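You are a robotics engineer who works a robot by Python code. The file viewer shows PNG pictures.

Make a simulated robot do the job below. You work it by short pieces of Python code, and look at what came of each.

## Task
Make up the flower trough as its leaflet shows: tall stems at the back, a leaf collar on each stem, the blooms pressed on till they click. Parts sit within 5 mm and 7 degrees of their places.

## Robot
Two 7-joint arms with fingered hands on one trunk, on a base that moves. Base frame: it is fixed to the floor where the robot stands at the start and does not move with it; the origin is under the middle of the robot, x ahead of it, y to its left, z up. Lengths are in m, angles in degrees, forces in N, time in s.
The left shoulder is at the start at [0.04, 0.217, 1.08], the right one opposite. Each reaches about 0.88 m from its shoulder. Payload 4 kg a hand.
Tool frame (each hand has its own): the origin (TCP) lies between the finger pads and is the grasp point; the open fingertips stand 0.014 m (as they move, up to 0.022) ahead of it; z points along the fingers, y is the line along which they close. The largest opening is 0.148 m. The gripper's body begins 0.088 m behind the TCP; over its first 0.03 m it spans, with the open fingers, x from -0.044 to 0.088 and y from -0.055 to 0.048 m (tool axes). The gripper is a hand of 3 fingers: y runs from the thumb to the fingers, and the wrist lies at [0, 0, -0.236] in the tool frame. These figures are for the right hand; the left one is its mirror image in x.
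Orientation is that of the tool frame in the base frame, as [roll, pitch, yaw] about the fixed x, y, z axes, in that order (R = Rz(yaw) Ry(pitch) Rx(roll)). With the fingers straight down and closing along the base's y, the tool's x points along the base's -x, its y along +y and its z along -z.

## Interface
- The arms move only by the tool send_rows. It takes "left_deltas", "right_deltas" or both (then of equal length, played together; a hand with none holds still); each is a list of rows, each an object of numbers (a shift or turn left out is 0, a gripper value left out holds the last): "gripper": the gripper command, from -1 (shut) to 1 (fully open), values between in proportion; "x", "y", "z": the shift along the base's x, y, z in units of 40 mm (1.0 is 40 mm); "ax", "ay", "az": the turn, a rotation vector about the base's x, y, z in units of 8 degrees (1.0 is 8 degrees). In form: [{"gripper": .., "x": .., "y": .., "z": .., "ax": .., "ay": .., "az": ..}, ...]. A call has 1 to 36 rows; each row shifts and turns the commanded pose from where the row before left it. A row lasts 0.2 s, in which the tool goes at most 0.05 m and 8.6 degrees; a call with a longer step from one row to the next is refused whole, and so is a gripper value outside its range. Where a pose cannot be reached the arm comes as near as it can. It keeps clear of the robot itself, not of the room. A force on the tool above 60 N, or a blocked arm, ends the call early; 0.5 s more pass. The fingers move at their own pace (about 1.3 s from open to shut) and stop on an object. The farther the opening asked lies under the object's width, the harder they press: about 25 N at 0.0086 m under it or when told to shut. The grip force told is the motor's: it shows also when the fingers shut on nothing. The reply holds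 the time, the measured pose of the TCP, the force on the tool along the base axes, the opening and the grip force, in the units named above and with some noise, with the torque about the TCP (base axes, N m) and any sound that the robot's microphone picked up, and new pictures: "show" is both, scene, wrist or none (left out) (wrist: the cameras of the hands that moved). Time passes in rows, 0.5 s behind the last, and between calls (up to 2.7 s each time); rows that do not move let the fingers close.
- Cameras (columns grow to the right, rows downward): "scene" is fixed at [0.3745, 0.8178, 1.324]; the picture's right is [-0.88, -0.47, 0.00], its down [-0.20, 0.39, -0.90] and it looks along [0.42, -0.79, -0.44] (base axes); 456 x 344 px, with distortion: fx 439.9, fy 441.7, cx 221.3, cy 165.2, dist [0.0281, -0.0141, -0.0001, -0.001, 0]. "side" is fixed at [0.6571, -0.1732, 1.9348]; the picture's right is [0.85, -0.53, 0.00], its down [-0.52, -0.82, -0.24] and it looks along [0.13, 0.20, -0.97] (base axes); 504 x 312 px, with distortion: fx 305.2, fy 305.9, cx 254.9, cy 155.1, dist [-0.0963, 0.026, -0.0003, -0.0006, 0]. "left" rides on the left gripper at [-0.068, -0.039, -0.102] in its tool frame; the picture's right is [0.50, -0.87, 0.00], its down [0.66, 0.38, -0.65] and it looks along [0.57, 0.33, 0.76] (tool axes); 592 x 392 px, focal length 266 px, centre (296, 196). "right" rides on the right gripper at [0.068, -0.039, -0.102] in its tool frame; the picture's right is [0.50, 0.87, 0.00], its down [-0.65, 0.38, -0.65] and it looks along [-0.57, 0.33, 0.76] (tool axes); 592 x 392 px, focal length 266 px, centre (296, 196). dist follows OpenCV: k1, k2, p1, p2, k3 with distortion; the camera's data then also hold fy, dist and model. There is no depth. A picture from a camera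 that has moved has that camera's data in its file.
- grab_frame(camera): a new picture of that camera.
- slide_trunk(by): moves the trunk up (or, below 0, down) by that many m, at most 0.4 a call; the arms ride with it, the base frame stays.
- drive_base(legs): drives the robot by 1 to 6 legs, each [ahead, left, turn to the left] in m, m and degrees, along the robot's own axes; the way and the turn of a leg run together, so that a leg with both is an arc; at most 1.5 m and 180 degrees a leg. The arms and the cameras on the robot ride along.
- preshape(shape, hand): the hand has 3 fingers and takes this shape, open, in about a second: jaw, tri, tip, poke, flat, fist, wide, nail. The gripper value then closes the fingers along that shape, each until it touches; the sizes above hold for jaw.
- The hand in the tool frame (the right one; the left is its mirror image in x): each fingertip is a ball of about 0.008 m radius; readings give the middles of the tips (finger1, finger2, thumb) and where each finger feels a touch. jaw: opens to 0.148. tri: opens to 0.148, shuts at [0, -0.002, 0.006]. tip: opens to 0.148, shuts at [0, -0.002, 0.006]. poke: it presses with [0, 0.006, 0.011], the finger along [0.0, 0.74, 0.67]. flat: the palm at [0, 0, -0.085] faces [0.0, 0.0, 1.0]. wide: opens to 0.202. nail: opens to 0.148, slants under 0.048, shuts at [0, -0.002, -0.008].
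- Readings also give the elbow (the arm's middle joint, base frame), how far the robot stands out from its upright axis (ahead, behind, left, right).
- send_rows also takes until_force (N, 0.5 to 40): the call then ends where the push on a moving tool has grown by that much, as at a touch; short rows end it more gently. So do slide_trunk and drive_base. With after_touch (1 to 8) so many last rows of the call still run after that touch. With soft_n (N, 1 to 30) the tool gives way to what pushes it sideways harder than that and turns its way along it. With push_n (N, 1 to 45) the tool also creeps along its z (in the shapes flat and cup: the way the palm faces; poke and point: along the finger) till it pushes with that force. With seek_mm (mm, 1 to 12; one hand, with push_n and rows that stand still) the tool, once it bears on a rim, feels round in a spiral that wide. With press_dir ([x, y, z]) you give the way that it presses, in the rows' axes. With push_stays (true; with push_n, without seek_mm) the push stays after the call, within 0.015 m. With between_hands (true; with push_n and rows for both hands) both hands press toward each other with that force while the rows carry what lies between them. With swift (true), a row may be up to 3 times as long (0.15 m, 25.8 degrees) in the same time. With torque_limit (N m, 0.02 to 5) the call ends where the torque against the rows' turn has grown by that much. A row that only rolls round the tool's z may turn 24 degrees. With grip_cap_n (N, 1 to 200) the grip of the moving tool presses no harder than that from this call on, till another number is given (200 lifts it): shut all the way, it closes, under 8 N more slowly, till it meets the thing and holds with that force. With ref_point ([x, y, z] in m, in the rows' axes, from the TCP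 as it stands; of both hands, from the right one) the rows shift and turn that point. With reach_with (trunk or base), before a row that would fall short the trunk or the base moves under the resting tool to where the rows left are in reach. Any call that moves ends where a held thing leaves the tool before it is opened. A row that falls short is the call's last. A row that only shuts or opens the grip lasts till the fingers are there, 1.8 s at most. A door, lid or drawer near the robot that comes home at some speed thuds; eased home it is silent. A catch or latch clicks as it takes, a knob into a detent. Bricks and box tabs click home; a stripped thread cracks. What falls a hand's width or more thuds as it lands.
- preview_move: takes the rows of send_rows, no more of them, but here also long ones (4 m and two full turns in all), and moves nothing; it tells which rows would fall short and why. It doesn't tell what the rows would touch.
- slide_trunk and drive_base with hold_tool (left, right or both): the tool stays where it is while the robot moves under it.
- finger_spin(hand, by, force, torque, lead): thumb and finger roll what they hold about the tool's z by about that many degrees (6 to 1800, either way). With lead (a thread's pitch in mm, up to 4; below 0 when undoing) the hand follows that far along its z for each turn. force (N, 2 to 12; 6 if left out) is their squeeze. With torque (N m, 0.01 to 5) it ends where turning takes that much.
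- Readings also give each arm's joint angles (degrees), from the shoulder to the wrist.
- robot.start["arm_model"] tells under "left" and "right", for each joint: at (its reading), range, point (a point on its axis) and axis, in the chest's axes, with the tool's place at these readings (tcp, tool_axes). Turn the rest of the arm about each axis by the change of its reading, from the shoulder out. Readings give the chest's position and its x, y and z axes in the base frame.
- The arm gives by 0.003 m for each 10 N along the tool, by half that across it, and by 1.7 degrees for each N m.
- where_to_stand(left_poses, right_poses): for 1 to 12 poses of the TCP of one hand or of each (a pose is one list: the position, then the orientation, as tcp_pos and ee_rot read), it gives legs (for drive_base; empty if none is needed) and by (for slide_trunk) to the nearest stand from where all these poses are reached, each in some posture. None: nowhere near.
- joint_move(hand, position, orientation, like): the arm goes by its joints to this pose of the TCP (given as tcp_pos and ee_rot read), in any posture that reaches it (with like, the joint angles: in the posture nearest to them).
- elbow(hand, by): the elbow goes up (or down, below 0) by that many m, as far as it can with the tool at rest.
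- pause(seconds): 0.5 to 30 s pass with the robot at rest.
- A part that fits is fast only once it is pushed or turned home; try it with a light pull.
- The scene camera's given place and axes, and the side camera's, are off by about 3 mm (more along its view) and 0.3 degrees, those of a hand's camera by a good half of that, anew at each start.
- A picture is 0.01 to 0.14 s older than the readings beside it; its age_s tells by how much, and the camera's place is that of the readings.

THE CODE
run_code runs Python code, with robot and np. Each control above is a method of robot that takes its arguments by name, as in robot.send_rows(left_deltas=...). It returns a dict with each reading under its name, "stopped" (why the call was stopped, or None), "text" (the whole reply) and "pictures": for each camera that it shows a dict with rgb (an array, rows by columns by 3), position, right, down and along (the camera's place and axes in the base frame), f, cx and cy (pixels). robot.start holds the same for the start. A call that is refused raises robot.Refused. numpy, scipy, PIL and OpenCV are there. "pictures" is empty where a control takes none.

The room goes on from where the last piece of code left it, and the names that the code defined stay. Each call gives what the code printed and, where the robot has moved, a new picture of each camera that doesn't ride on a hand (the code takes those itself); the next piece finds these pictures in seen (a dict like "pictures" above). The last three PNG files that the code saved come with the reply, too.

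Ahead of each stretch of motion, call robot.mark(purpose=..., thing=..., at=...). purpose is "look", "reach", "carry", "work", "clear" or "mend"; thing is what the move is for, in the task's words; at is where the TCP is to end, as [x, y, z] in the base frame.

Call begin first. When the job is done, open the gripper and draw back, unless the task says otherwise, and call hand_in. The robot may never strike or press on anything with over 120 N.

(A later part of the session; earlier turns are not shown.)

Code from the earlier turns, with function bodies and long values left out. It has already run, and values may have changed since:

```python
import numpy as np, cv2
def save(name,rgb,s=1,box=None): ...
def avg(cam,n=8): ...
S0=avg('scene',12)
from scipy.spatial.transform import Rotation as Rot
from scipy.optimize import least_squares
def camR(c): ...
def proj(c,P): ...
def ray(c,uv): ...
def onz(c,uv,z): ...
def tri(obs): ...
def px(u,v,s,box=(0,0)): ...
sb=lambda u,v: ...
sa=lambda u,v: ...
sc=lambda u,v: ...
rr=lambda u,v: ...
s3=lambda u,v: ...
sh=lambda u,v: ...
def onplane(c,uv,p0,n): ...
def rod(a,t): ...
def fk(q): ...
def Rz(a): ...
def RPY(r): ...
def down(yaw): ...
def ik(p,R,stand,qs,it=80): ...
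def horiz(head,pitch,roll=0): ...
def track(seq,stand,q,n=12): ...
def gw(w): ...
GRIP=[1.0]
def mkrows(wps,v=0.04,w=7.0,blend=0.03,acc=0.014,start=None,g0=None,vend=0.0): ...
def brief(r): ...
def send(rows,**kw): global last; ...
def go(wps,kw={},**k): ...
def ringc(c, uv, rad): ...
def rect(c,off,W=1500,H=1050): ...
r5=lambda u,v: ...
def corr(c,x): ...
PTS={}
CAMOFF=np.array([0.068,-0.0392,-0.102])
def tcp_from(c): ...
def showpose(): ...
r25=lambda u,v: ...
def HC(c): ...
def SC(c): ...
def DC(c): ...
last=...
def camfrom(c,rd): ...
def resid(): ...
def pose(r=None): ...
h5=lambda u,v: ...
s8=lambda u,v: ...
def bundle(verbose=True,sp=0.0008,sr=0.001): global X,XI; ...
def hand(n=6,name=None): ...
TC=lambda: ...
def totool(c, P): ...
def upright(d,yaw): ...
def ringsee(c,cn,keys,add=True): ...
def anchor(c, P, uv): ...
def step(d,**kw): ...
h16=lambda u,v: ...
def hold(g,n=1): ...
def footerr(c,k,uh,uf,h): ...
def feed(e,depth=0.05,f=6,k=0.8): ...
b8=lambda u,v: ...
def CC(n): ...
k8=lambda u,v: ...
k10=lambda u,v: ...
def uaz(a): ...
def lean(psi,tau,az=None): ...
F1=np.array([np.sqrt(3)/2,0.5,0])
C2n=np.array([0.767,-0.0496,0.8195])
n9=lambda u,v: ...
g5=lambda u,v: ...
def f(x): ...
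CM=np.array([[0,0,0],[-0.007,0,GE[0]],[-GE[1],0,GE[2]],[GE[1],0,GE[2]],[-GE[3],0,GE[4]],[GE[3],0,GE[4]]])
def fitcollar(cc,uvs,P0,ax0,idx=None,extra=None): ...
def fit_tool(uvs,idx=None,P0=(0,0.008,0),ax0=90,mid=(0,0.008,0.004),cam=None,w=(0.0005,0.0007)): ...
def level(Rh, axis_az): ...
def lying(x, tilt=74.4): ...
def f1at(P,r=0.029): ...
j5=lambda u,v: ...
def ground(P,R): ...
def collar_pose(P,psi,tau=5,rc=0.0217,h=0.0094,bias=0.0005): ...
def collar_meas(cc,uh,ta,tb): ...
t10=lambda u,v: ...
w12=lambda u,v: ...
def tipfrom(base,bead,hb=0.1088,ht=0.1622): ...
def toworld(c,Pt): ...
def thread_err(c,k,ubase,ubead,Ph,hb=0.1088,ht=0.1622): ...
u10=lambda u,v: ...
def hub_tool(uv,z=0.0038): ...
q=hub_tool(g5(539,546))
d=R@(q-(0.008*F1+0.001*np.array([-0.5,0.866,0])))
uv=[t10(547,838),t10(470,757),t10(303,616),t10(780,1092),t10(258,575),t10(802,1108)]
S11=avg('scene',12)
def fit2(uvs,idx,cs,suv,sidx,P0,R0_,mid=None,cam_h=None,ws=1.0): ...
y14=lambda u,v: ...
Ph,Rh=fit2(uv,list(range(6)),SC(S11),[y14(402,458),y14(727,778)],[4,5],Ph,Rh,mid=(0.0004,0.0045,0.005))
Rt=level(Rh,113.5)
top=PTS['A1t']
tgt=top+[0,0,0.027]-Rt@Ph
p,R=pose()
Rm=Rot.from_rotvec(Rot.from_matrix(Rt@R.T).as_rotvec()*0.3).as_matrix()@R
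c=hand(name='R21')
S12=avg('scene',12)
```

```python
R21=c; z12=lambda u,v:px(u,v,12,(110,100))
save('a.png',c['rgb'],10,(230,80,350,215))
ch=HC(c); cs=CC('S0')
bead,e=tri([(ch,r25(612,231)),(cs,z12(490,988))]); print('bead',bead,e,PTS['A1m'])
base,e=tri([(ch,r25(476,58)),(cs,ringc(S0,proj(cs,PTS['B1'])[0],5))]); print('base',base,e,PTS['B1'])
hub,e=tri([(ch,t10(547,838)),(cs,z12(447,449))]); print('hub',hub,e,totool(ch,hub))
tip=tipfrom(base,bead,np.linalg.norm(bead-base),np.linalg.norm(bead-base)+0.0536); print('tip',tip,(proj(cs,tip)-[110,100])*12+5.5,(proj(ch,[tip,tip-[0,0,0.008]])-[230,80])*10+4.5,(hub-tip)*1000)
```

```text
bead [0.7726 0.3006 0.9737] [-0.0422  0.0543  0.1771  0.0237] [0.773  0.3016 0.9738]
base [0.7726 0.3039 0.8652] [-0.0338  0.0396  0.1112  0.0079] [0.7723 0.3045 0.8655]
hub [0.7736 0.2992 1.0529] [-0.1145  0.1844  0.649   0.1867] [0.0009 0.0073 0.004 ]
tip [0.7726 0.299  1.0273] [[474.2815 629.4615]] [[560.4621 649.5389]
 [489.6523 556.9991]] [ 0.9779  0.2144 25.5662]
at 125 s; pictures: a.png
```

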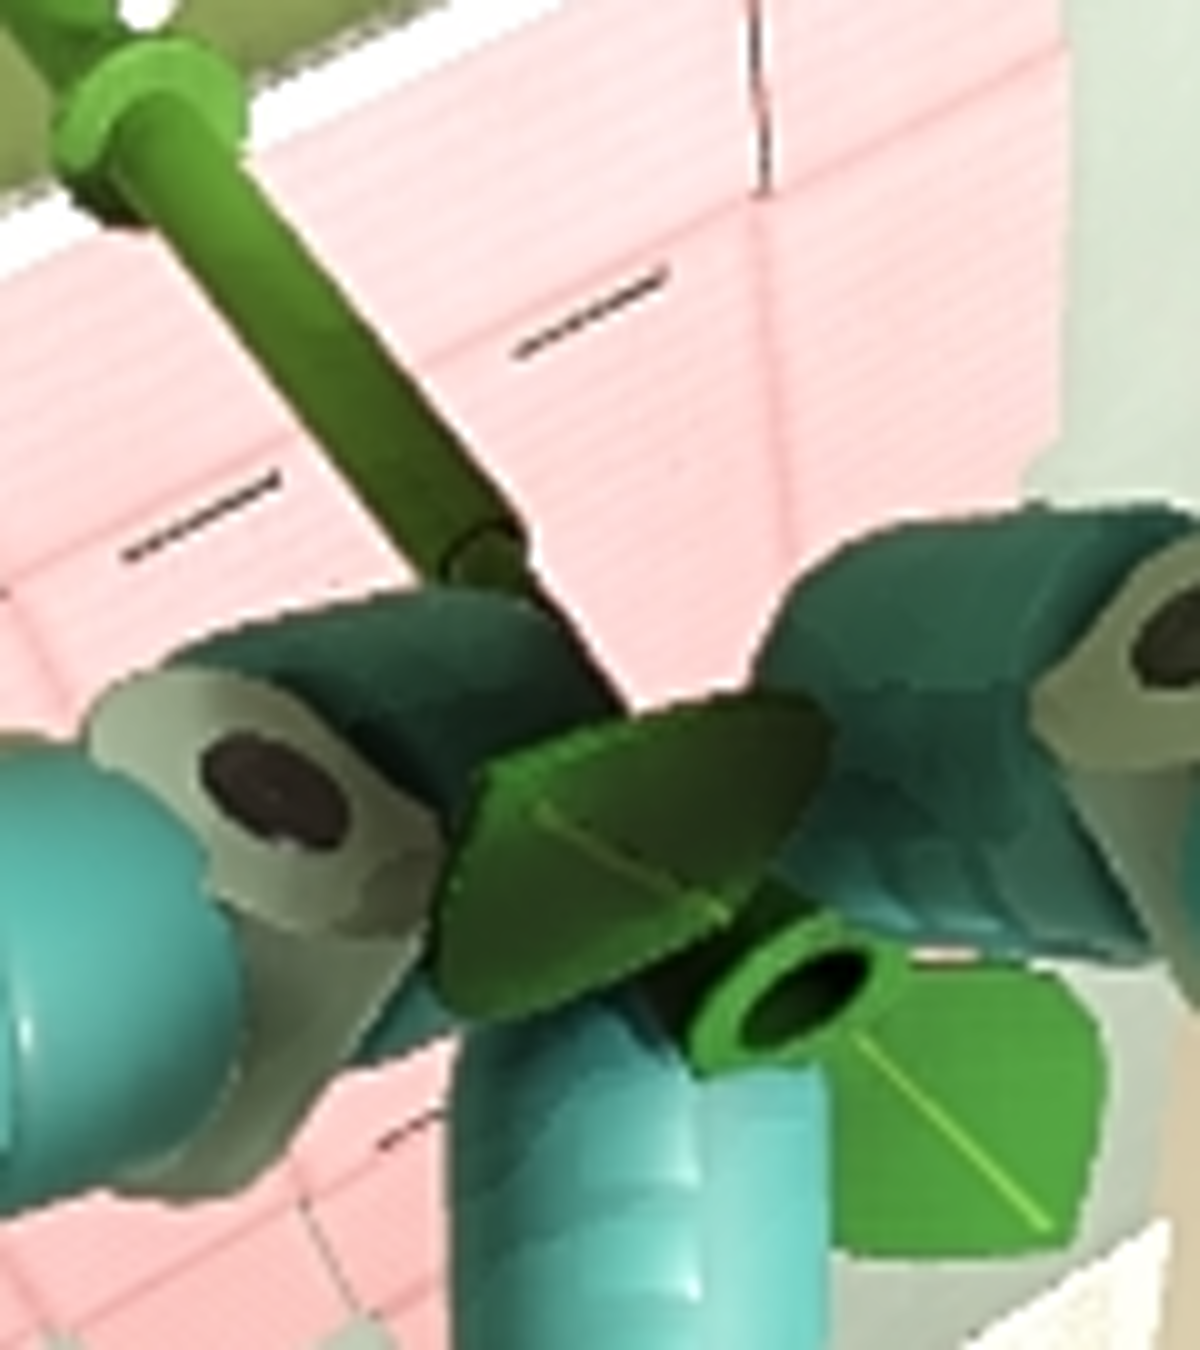

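```python
v10=lambda u,v:px(u,v,10,(230,80))
sh_,e=tri([(ch,v10(486,564)),(cs,z12(468,684))]); print('shoulder',sh_,e)
hub,e=tri([(ch,v10(803,996)),(cs,z12(448,449))]); print('hub',hub,e,totool(ch,hub),(hub-sh_)*1000)
Ph2,Rh2=fit2([v10(803,996),v10(728,912),v10(540,808),v10(1050,1228),v10(483,768),v10(1072,1247)],list(range(6)),cs,[z12(448,449),z12(490,312)],[0,4],Ph,Rh,cam_h=ch)
p,R=pose(); print('up world',R@Rh2[:,2],'axis',np.degrees(np.arctan2(*(R@Rh2[:,0])[[1,0]])))
```

```text
shoulder [0.7729 0.2996 1.0193] [-0.0988  0.1394  0.4814  0.0945]
hub [0.7734 0.2997 1.0532] [-0.0843  0.1361  0.4769  0.138 ] [0.0006 0.0078 0.004 ] [ 0.4581  0.1514 33.9085]
hub [0.0007 0.0079 0.0043] up [-0.0252  0.5448 -0.8382] tilt 33.1 res [ 0.2 -0.4  1.4  2.5 -1.7 -0.9 -0.4 -0.6  0.5  0.3 -0.4 -0.3  0.6  0.5  1.5 -0.   1.1  0.7  0.3]
up world [0.0593 0.0237 0.998 ] axis 115.78469998903735
at 125 s; pictures: none, as the robot has not moved
```

```python
robot.mark(purpose='work',thing='leaf collar',at=list(pose()[0]-[0,0,0.066]))
send([step([0,0,-0.004])]*2+[step([0,0,-0.003])]*6+[step([0,0.0002,-0.005])]*9,until_force=2)
c=hand(); save('a.png',c['rgb'],5,(200,30,400,280))
S13=avg('scene',8); save('b.png',S13['rgb'],12,(110,110,210,210))
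```

```text
t 129.1 | tcp_pos [0.7799, 0.2984, 0.9883] | ee_rot [144.7, -2.3, -127.4] | ft_force [0.6, 0.1, 1.6] | moment [-0.03, -0.01, 0.03] | width 0.0116 | grip_force 7.4 | joint angles [71.8, 49.1, -58.1, 70.3, -109.3, 107.8, 82.8]
   >> stopped in row 17 (right hand): the force on the tool changed by as much as was asked; the commanded pose now lies on the row's line, as far along as the tool got ['right_touch: [[0.0062, 0.0058, 0.0044], [-0.0052, 0.0066, 0.0061], [0.0006, -0.0059, 0.0029]]', "right joints allow a turn about the tool's z of: [90.0, -250.0]", "stopped in row 17 (right hand): the force on the tool changed by as much as was asked; the commanded pose now lies on the row's line, as far along as the tool got"]
at 129 s; pictures: scene, side, a.png, b.png
```

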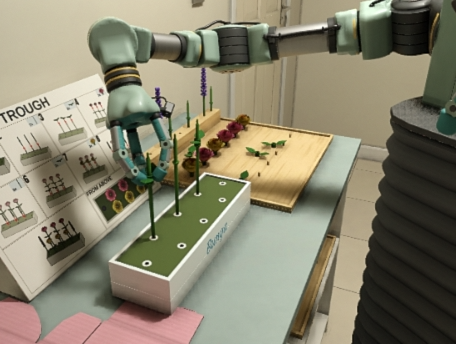

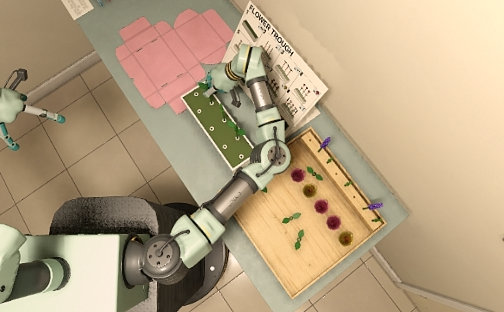

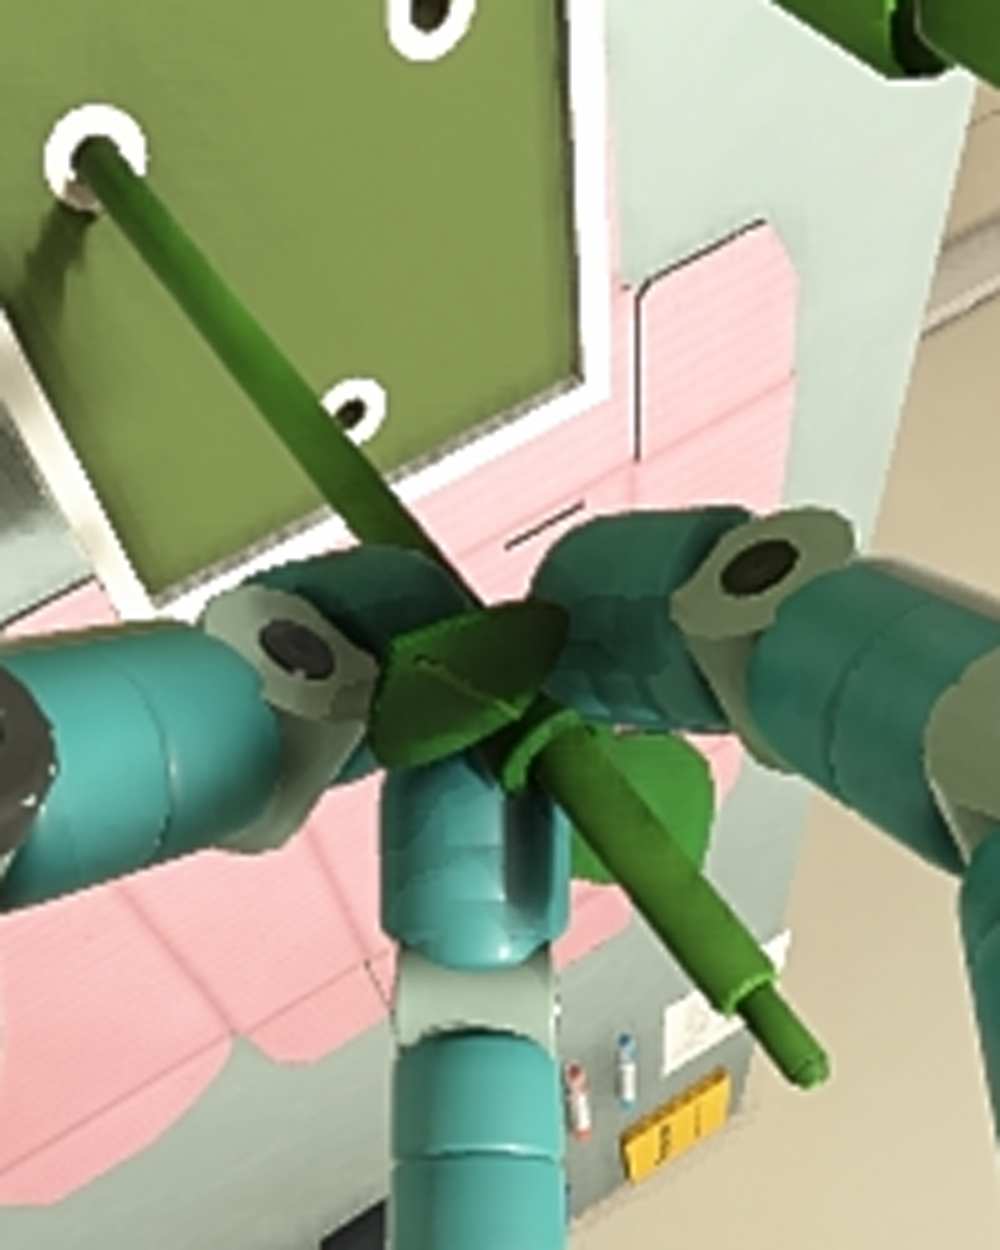

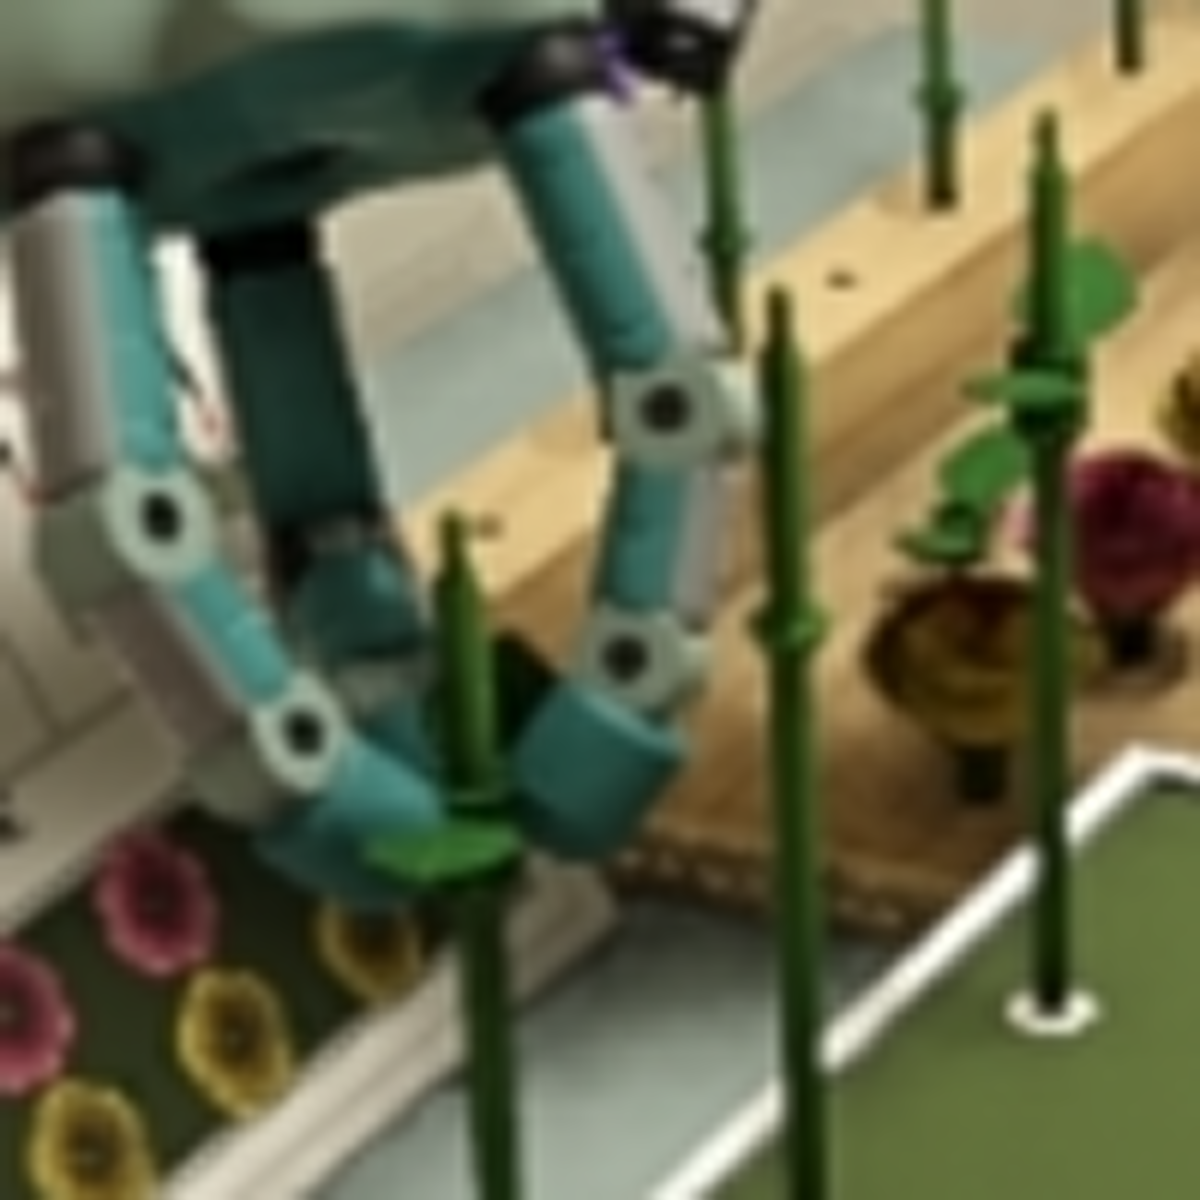

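```python
def collar_pose2(P,psi,lone_az,under_az,hs=(0.010,0.0092,0.0122),off=0.0075,zt=0.8078):
    other=lone_az-(under_az-lone_az); m=np.mean(hs)
    gr=sum((h-m)*uaz(a) for h,a in zip(hs,(lone_az,under_az,other)))*2/3/0.0217
    R=lean(psi,np.degrees(np.arcsin(np.linalg.norm(gr))),np.degrees(np.arctan2(-gr[1],-gr[0])))
    return np.r_[P[:2],zt+m]-off*uaz(lone_az)-R@[0,0,0.006],R
p,R=pose()
robot.mark(purpose='clear',thing='leaf collar',at=list(p+[0,0,0.09]))
send(hold(gw(0.07)))
g,Rg=collar_pose2(C2n,213.5,183.5,63.5)
robot.mark(purpose='reach',thing='leaf collar',at=list(g))
p,R=pose(); Rm=Rot.from_rotvec(Rot.from_matrix(Rg@R.T).as_rotvec()*0.35).as_matrix()@R
wps=[(p+[0.003,0,0.05],None,None,0.025),(p+[0,-0.005,0.092],Rm,None),([0.765,0.12,1.08],Rg,gw(0.043)),([0.765,-0.02,1.0],Rg,None),(g+[0,0,0.07],Rg,None),(g+[0,0,0.018],Rg,None,0.02)]
go(wps,blend=0.025)
c=hand(name='R22'); save('a.png',c['rgb'],5,(200,30,400,250))
S11=avg('scene',8); save('b.png',S11['rgb'],8,(130,90,300,250))
```

```text
t 130.7 | tcp_pos [0.7797, 0.2981, 0.9882] | ee_rot [144.9, -2.3, -127.4] | ft_force [-0.6, 0.5, 0.2] | moment [0.02, 0.01, 0.01] | width 0.0692 | grip_force 0.1 | joint angles [71.8, 49.1, -58.1, 70.4, -109.3, 107.8, 82.8]
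   >> None ['right_mean force: [0.14, 0.09, 0.35]', "right joints allow a turn about the tool's z of: [90.0, -250.0]"]
t 135.9 | tcp_pos [0.7742, -0.0476, 0.841] | ee_rot [-175.4, -1.0, -146.4] | ft_force [0.2, 0.5, -0.2] | moment [0.0, 0.01, 0.03] | width 0.0426 | grip_force 0.2 | joint angles [68.0, 90.7, -94.1, 126.1, -132.8, 87.4, 129.7]
   >> None ["right joints allow a turn about the tool's z of: [40.0, -300.0]"]
at 136 s; pictures: scene, side, a.png, b.png
```

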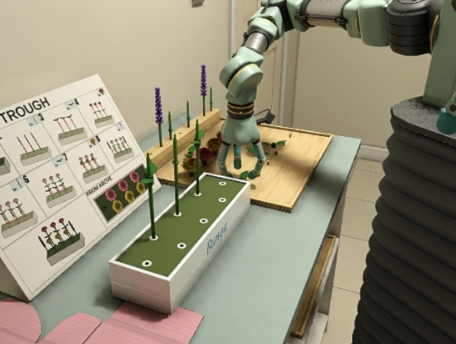

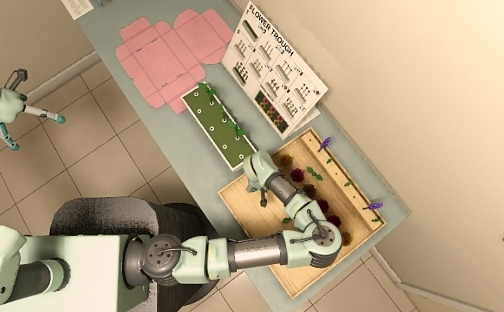

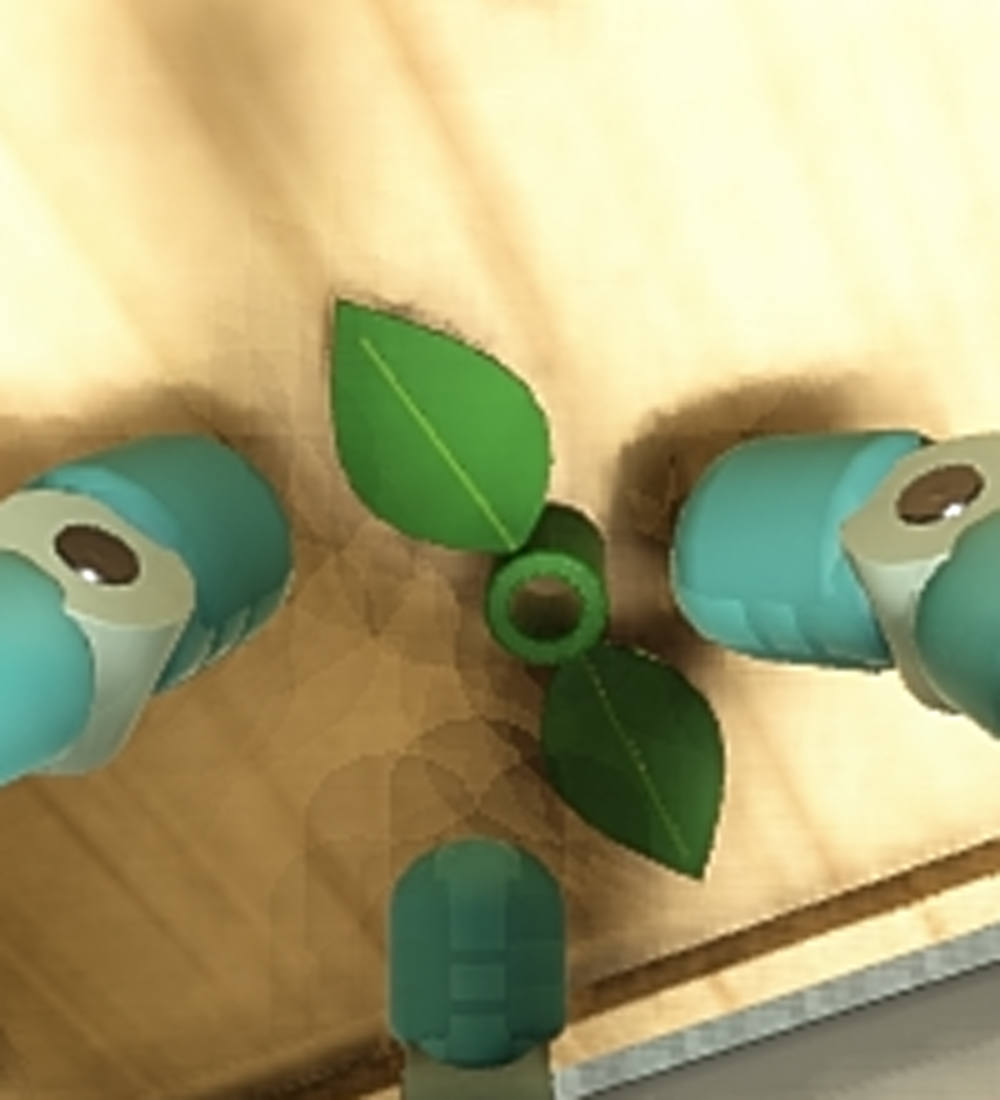

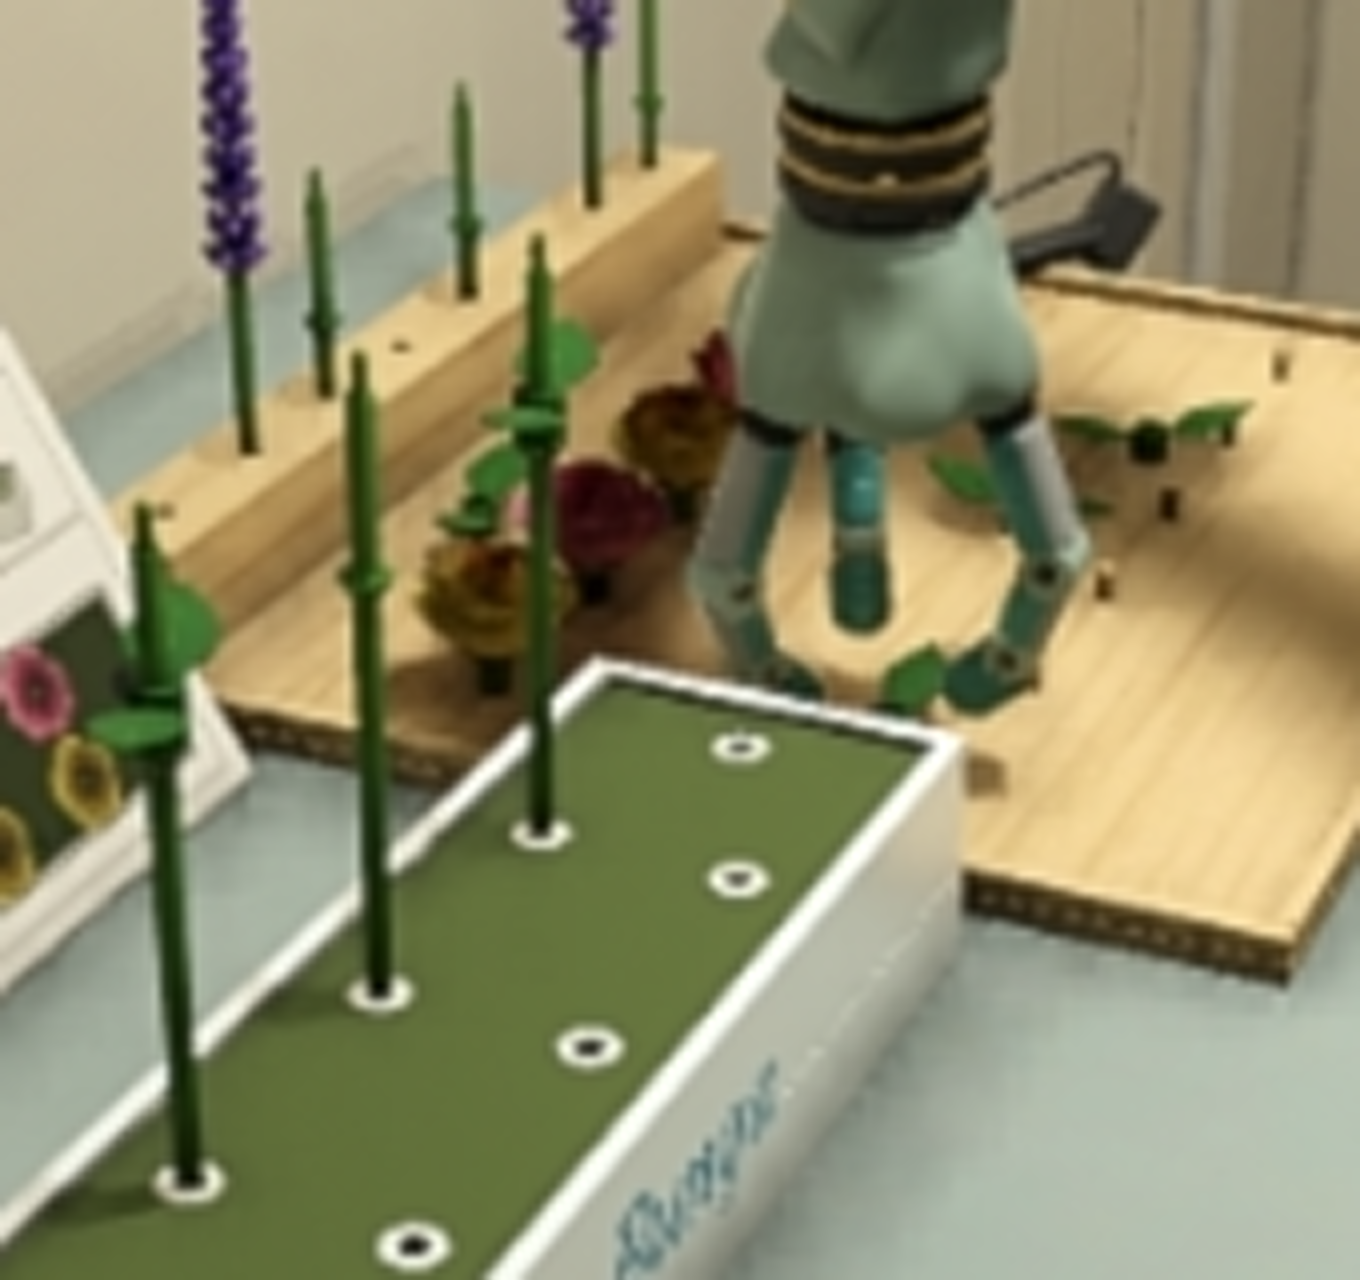

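```python
P,ax=collar_meas(HC(c),h5(547,607),h5(335,297),h5(704,881))
g,Rg=collar_pose2(P,ax+120,ax+90,ax-30); print(g)
go([(g+[0,0,0.008],Rg,None,0.005),(g+[0,0,-0.002],Rg,None,0.002)],blend=0.003,kw=dict(until_force=1.5))
p,R=pose(); print([p+R@t for t in np.array(last['right_fingertips'])])
c=hand(); save('a.png',c['rgb'],5,(200,60,400,280))
```

```text
hub [ 0.7671 -0.0486  0.82  ] axis 94.9 span 0.07704429685099777 mid [ 0.7672 -0.0487  0.8249]
[ 0.7744 -0.0475  0.8242]
t 138.0 | tcp_pos [0.7767, -0.0488, 0.825] | ee_rot [-175.5, -1.0, -145.3] | ft_force [0.8, -0.5, 2.1] | moment [0.05, -0.03, 0.03] | width 0.0418 | grip_force 0.1 | joint angles [66.0, 89.6, -95.3, 124.5, -133.3, 83.9, 130.2]
   >> stopped in row 7 (right hand): the force on the tool changed by as much as was asked; the commanded pose now lies on the row's line, as far along as the tool got ['right_touch: [-, [-0.0218, 0.0188, 0.0153], -]', "right joints allow a turn about the tool's z of: [40.0, -300.0]", "stopped in row 7 (right hand): the force on the tool changed by as much as was asked; the commanded pose now lies on the row's line, as far along as the tool got"]
[array([ 0.7476, -0.0511,  0.8176]), array([ 0.7894, -0.024 ,  0.8179]), array([ 0.7942, -0.0743,  0.8211])]
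at 138 s; pictures: scene, side, a.png
```

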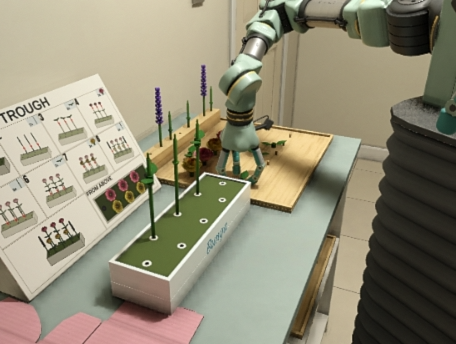

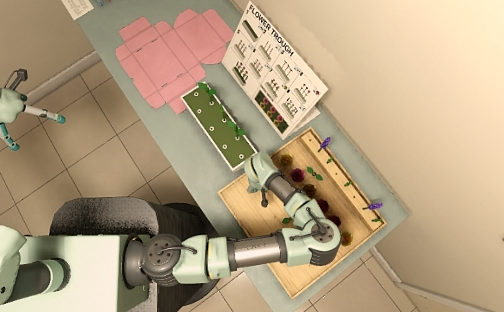

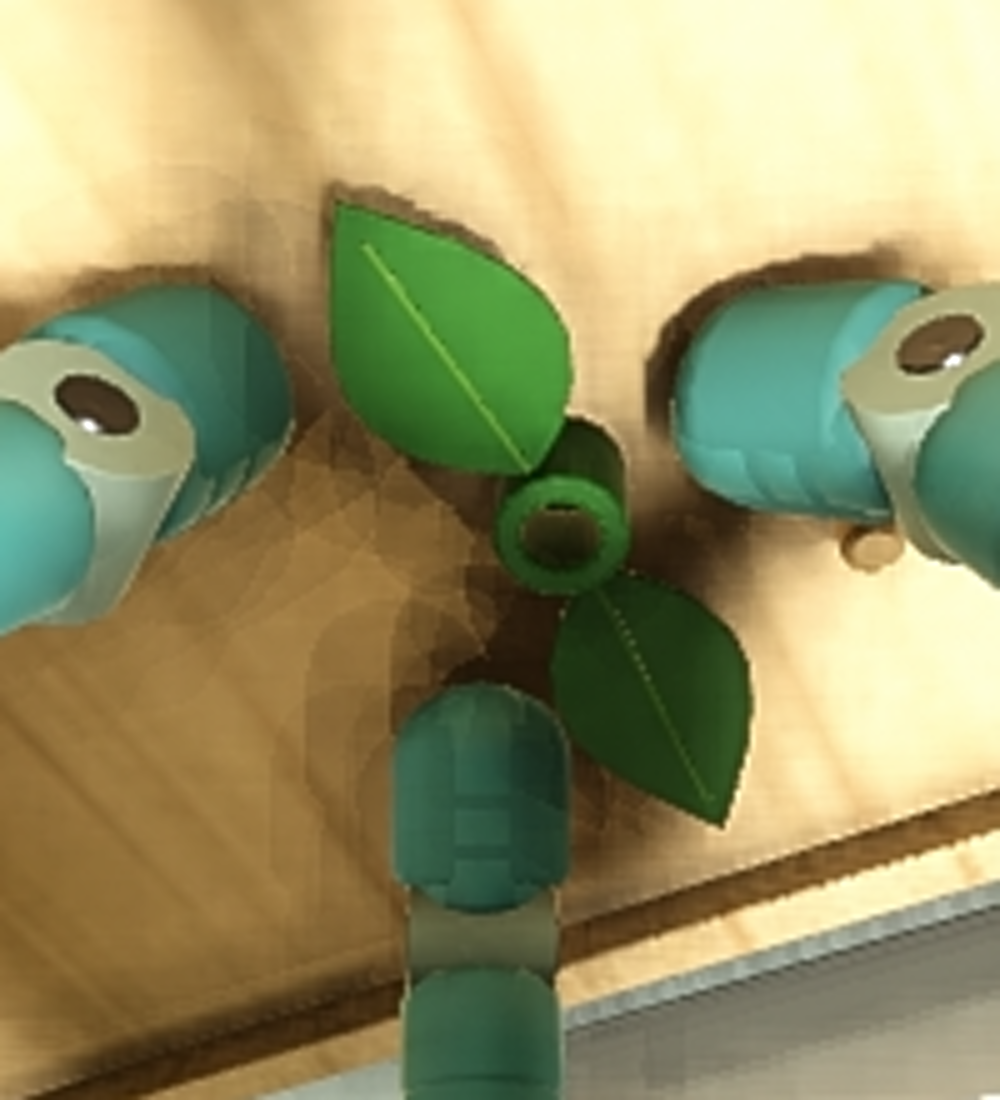

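```python
q=hub_tool(g5(562,535),0.0043)
p,R=pose(); d=R@(q-(0.008*F1+0.001*np.array([-0.5,0.866,0]))); d[2]=0.0005; print(d)
send([step(d*[0.7,0.7,1]),dict(gripper=GRIP[0]),dict(gripper=-1),dict(gripper=-1),dict(gripper=-1),dict(gripper=-1)],grip_cap_n=7.5)
print(last['right_fingertips'])
c=hand(); save('a.png',c['rgb'],10,(255,95,365,235))
```

```text
hub in tool [0.0076 0.0048 0.0043] towards f1 8.9 along 0.3
[-0.0007 -0.001   0.0005]
t 140.3 | tcp_pos [0.7746, -0.0497, 0.8235] | ee_rot [-175.4, -1.0, -145.3] | ft_force [0.0, 0.3, -0.5] | moment [0.01, 0.02, -0.01] | width 0.013 | grip_force 7.5 | joint angles [65.9, 89.7, -95.4, 124.6, -133.4, 83.8, 130.3]
   >> None ['right_mean force: [-0.06, 0.19, 0.39]', 'right_touch: [[0.0104, 0.0046, 0.0048], [-0.003, 0.0007, 0.0048], -]', "right joints allow a turn about the tool's z of: [40.0, -300.0]"]
[[0.0157, 0.0067, 0.0054], [-0.0069, 0.0006, 0.0052], [0.0, -0.0114, 0.0039]]
at 140 s; pictures: scene, side, a.png
```

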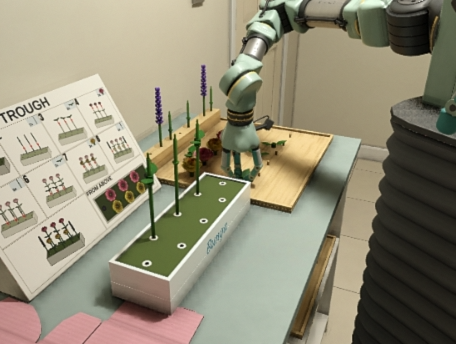

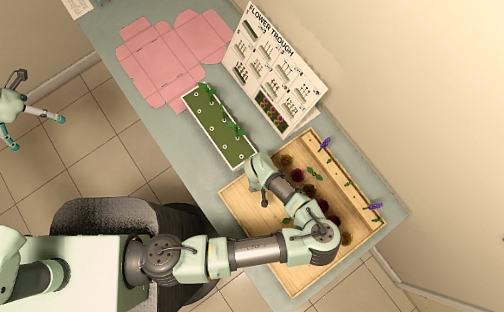

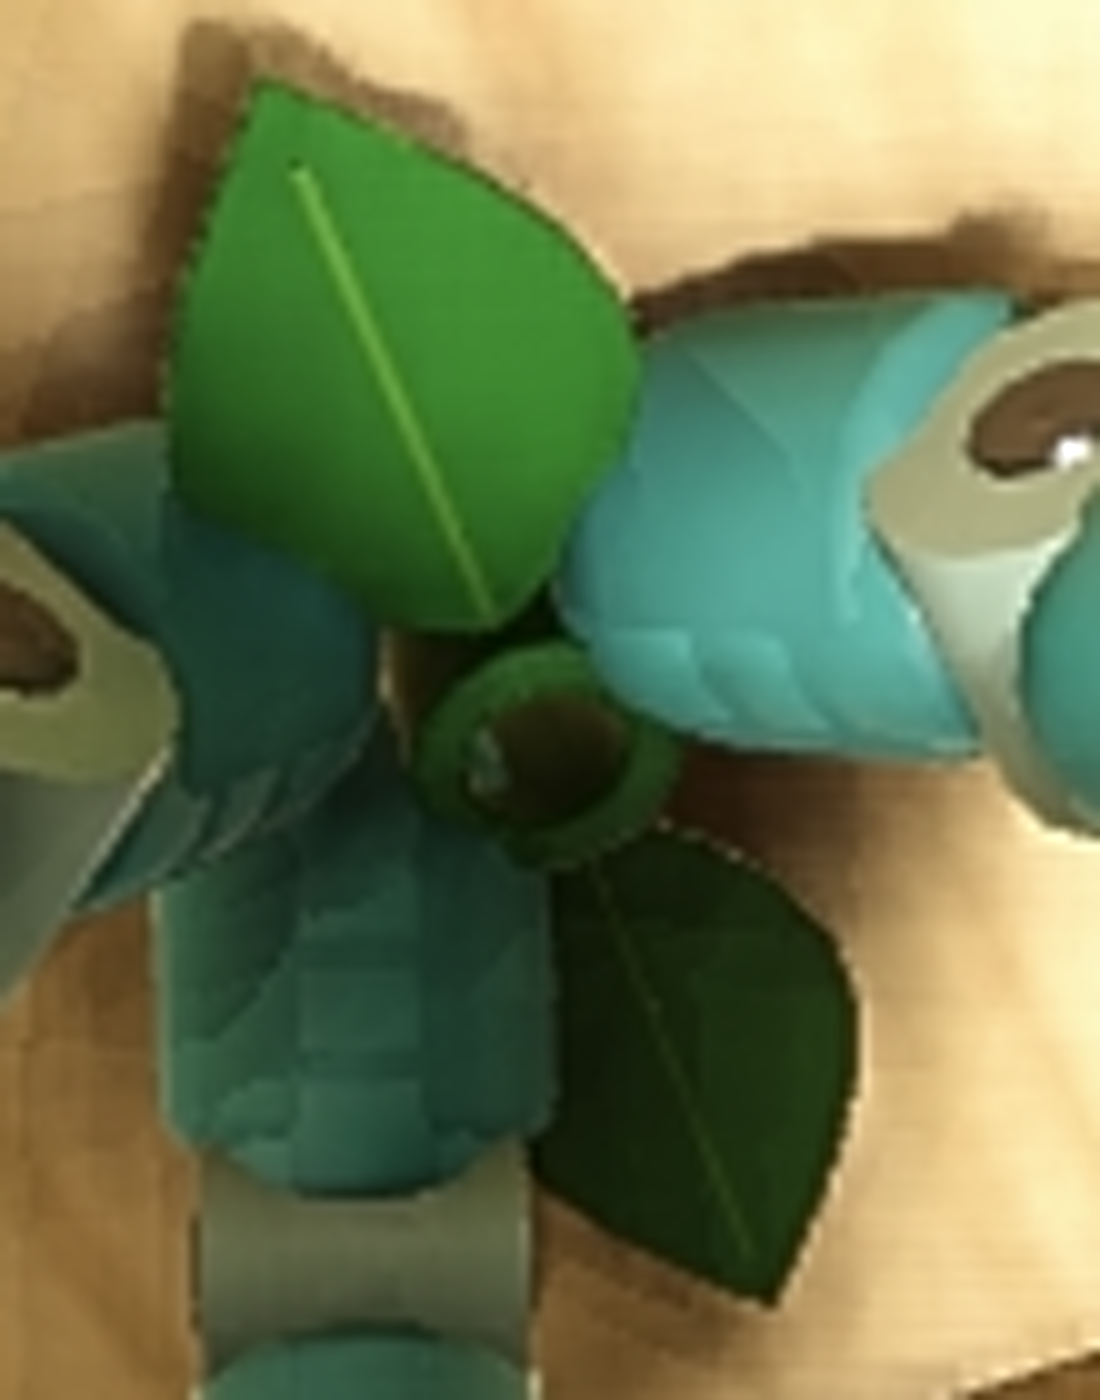

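```python
uv=[t10(546,755),t10(490,622),t10(300,172),t10(748,1255),t10(263,75),t10(774,1306)]
Ph,Rh=fit_tool(uv,P0=(0.004,0.004,0.002),ax0=125,mid=(0.0037,0.0027,0.0048),w=(0.0005,0.001))
Pn,Rn=fitcollar(HC(c),uv,P,95,extra=ground); p,R=pose(); print(R.T@(Pn-p),R.T@Rn[:,2])
Rt=level(Rh,73.5); top=PTS['A2t']; tgt=top+[0,0,0.021]-Rt@Ph; print(Rot.from_matrix(Rt).as_euler('xyz',degrees=True))
robot.mark(purpose='carry',thing='leaf collar',at=list(tgt-[0,0,0.06]))
go([(p+[0,0,0.015],None,None,0.006),(p+[0.01,0.005,0.12],None,None,0.03),([0.785,0.02,1.05],Rt,None),(tgt+[0,-0.06,0.025],Rt,None),(tgt+[0,0,0.012],Rt,None,0.02),(tgt,Rt,None,0.008)],blend=0.04)
print(last['right_fingertips'])
c=hand(name='R23'); save('a.png',c['rgb'],8,(240,50,370,240))
S12=avg('scene',12); save('b.png',S12['rgb'],12,(130,85,230,185))
```

```text
hub top [0.0054 0.0042 0.0036] up [ 0.1143  0.1727 -0.9783] tilt 12.0 leaf axis [-0.6418  0.7645  0.06  ] res [-0.4  0.1 -0.1  0.6  0.  -0.4  0.3  0.  -0.1  0.1 -0.3 -0.2  0.  -1.6  0.  -0.   0. ] pinch in collar [ 0.     -0.002  -0.0017]
hub [ 0.7675 -0.0501  0.8207] up [-0.1922  0.1609  0.9681] tilt 14.5 axis 84.4 res [-0.1  0.1  0.3  0.5  0.  -0.4  0.3  0.  -0.1  0.1 -0.3 -0.2]
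[0.0061 0.0039 0.0026] [ 0.0833  0.1634 -0.983 ]
[ 169.9864   -6.5612 -156.2592]
t 145.4 | tcp_pos [0.7839, 0.214, 1.0533] | ee_rot [170.1, -6.7, -156.3] | ft_force [-0.3, -0.5, 0.6] | moment [0.01, -0.04, -0.02] | width 0.0132 | grip_force 6.6 | joint angles [88.9, 57.5, -71.7, 91.2, -124.2, 124.5, 119.1]
   >> None ['right_touch: [[0.0096, 0.0052, 0.005], [-0.0046, 0.0022, 0.0098], -]', "right joints allow a turn about the tool's z of: [80.0, -290.0]"]
[[0.0145, 0.0064, 0.0045], [-0.0069, 0.0006, 0.0052], [0.0, -0.0114, 0.0039]]
at 145 s; pictures: scene, side, a.png, b.png
```

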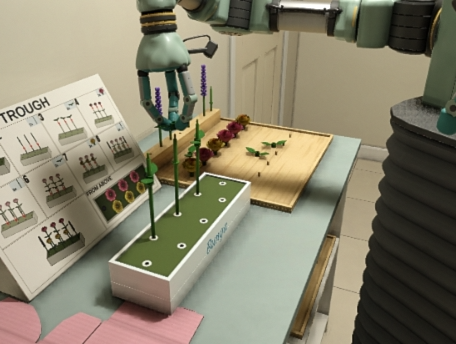

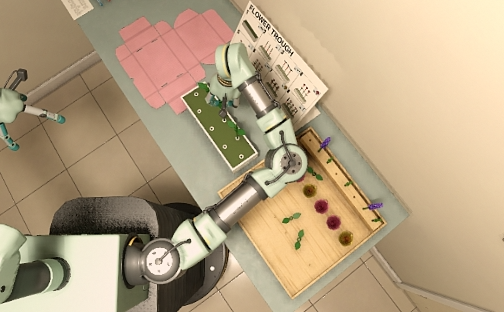

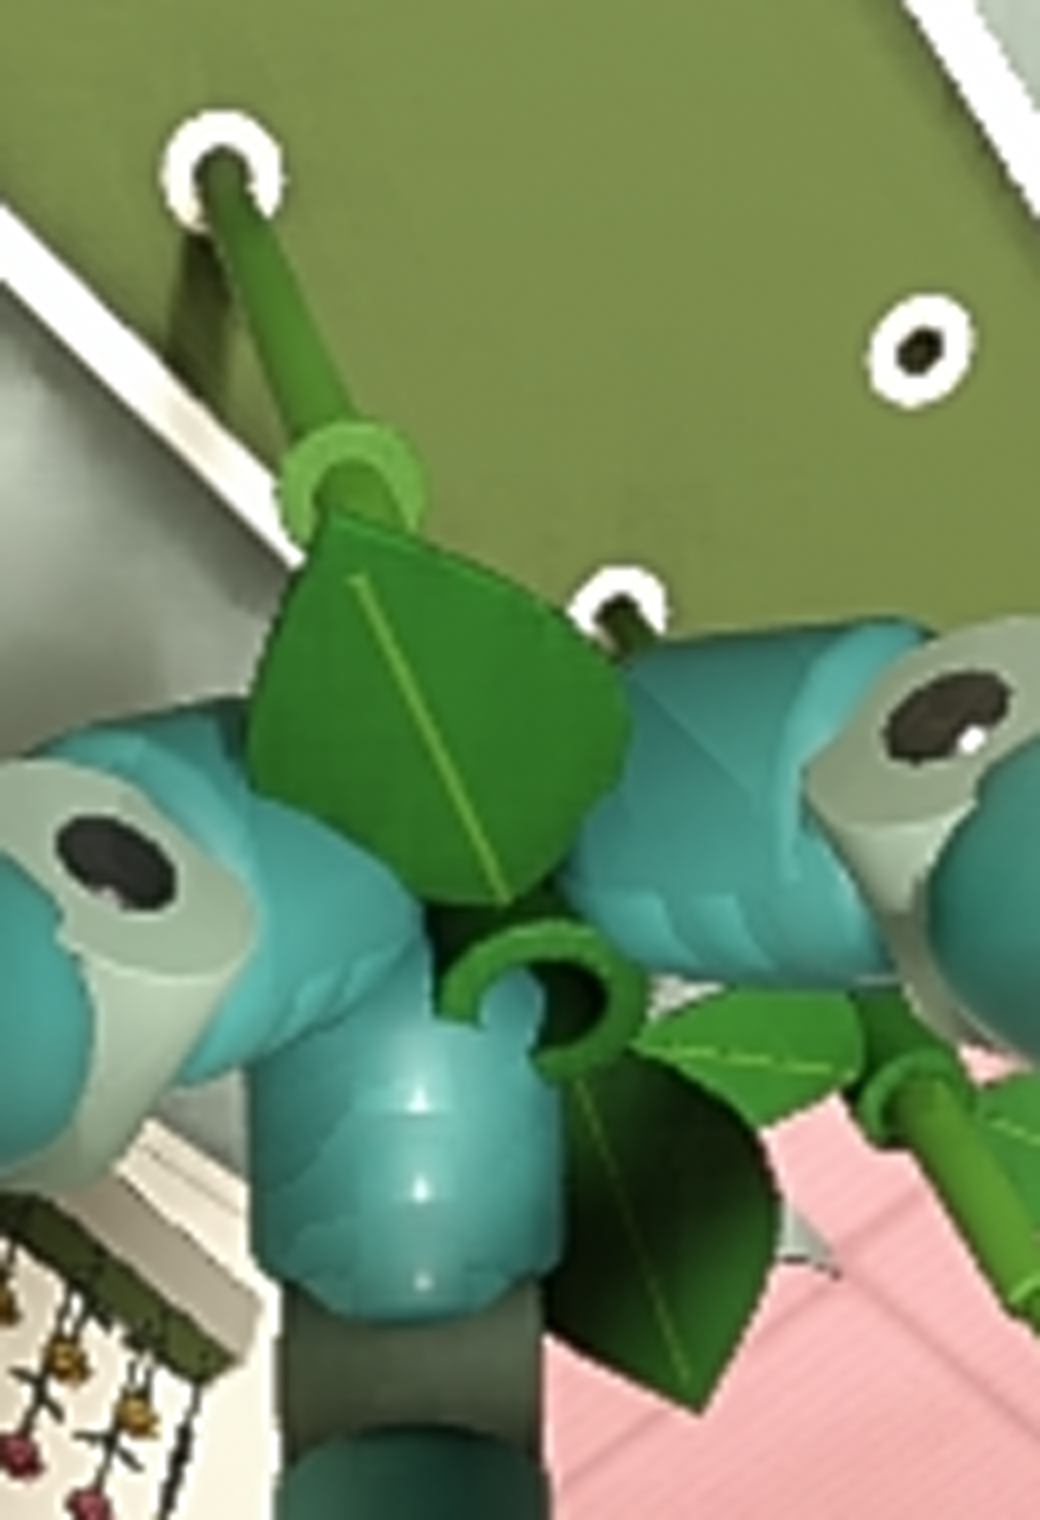

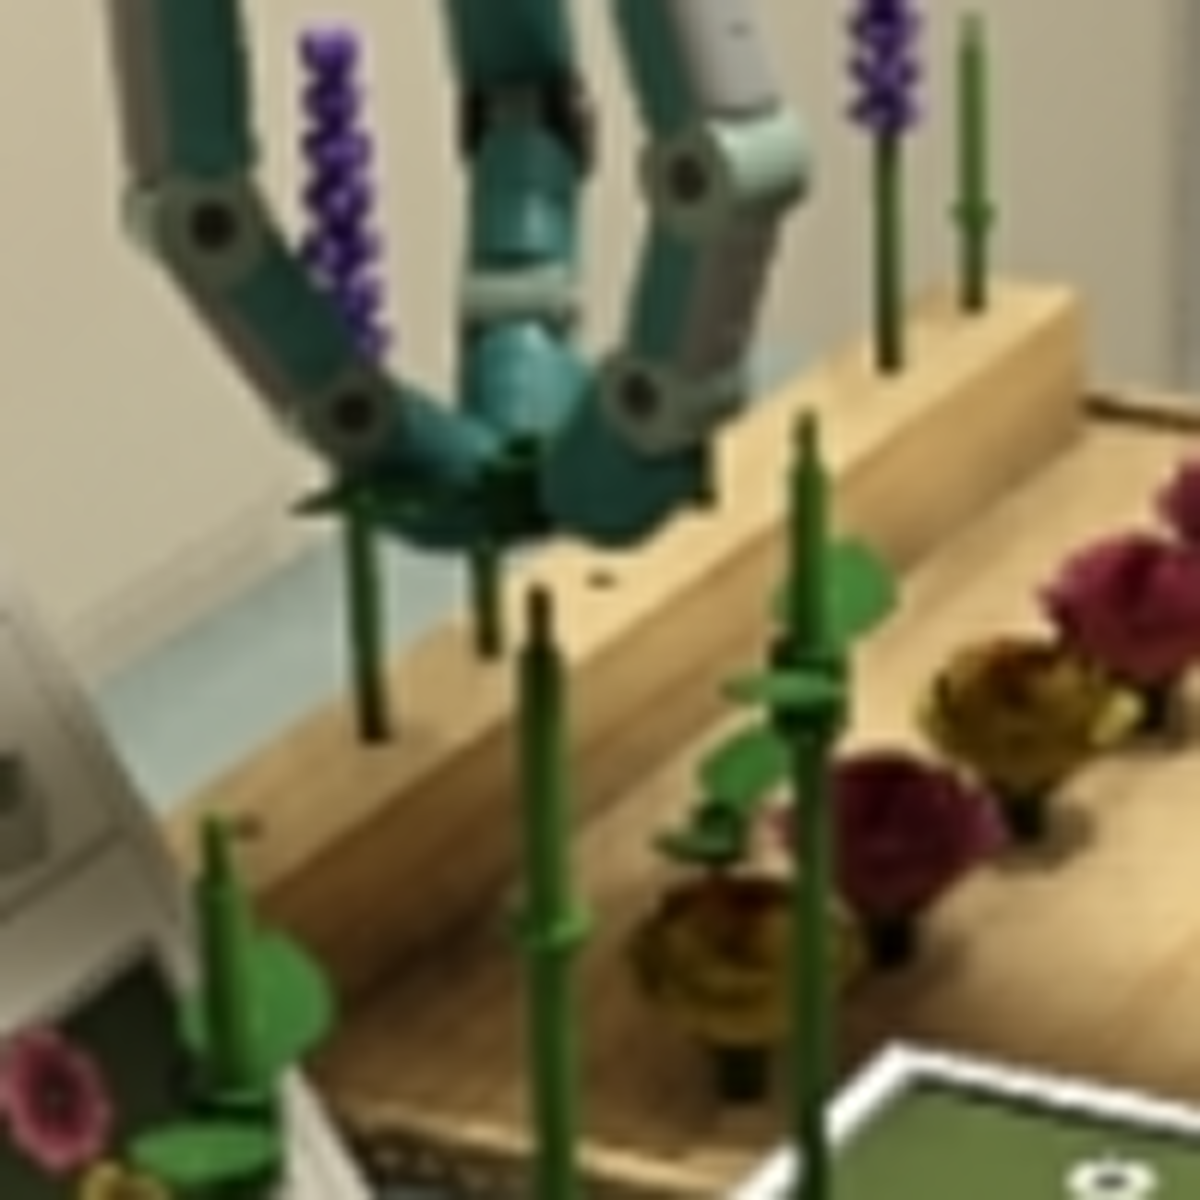

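```python
send(hold(-1,2),grip_cap_n=4)
print(last['right_fingertips'])
c=hand(name='R23'); save('a.png',c['rgb'],8,(240,50,370,240))
S12=avg('scene',12); save('b.png',S12['rgb'],12,(130,85,230,185))
```

```text
t 146.0 | tcp_pos [0.7839, 0.2138, 1.0532] | ee_rot [170.1, -6.7, -156.3] | ft_force [-1.0, 0.0, -0.1] | moment [0.01, 0.03, 0.01] | width 0.0131 | grip_force 3.8 | joint angles [88.9, 57.6, -71.7, 91.3, -124.1, 124.5, 119.1]
   >> None ['right_mean force: [-0.09, -0.17, 0.13]', 'right_touch: [[0.0085, 0.0044, 0.0045], [-0.0049, 0.0028, 0.011], -]', "right joints allow a turn about the tool's z of: [80.0, -290.0]"]
[[0.0154, 0.0061, 0.0045], [-0.0069, 0.0006, 0.0052], [-0.0002, -0.0117, 0.004]]
at 146 s; pictures: scene, side, a.png, b.png
```

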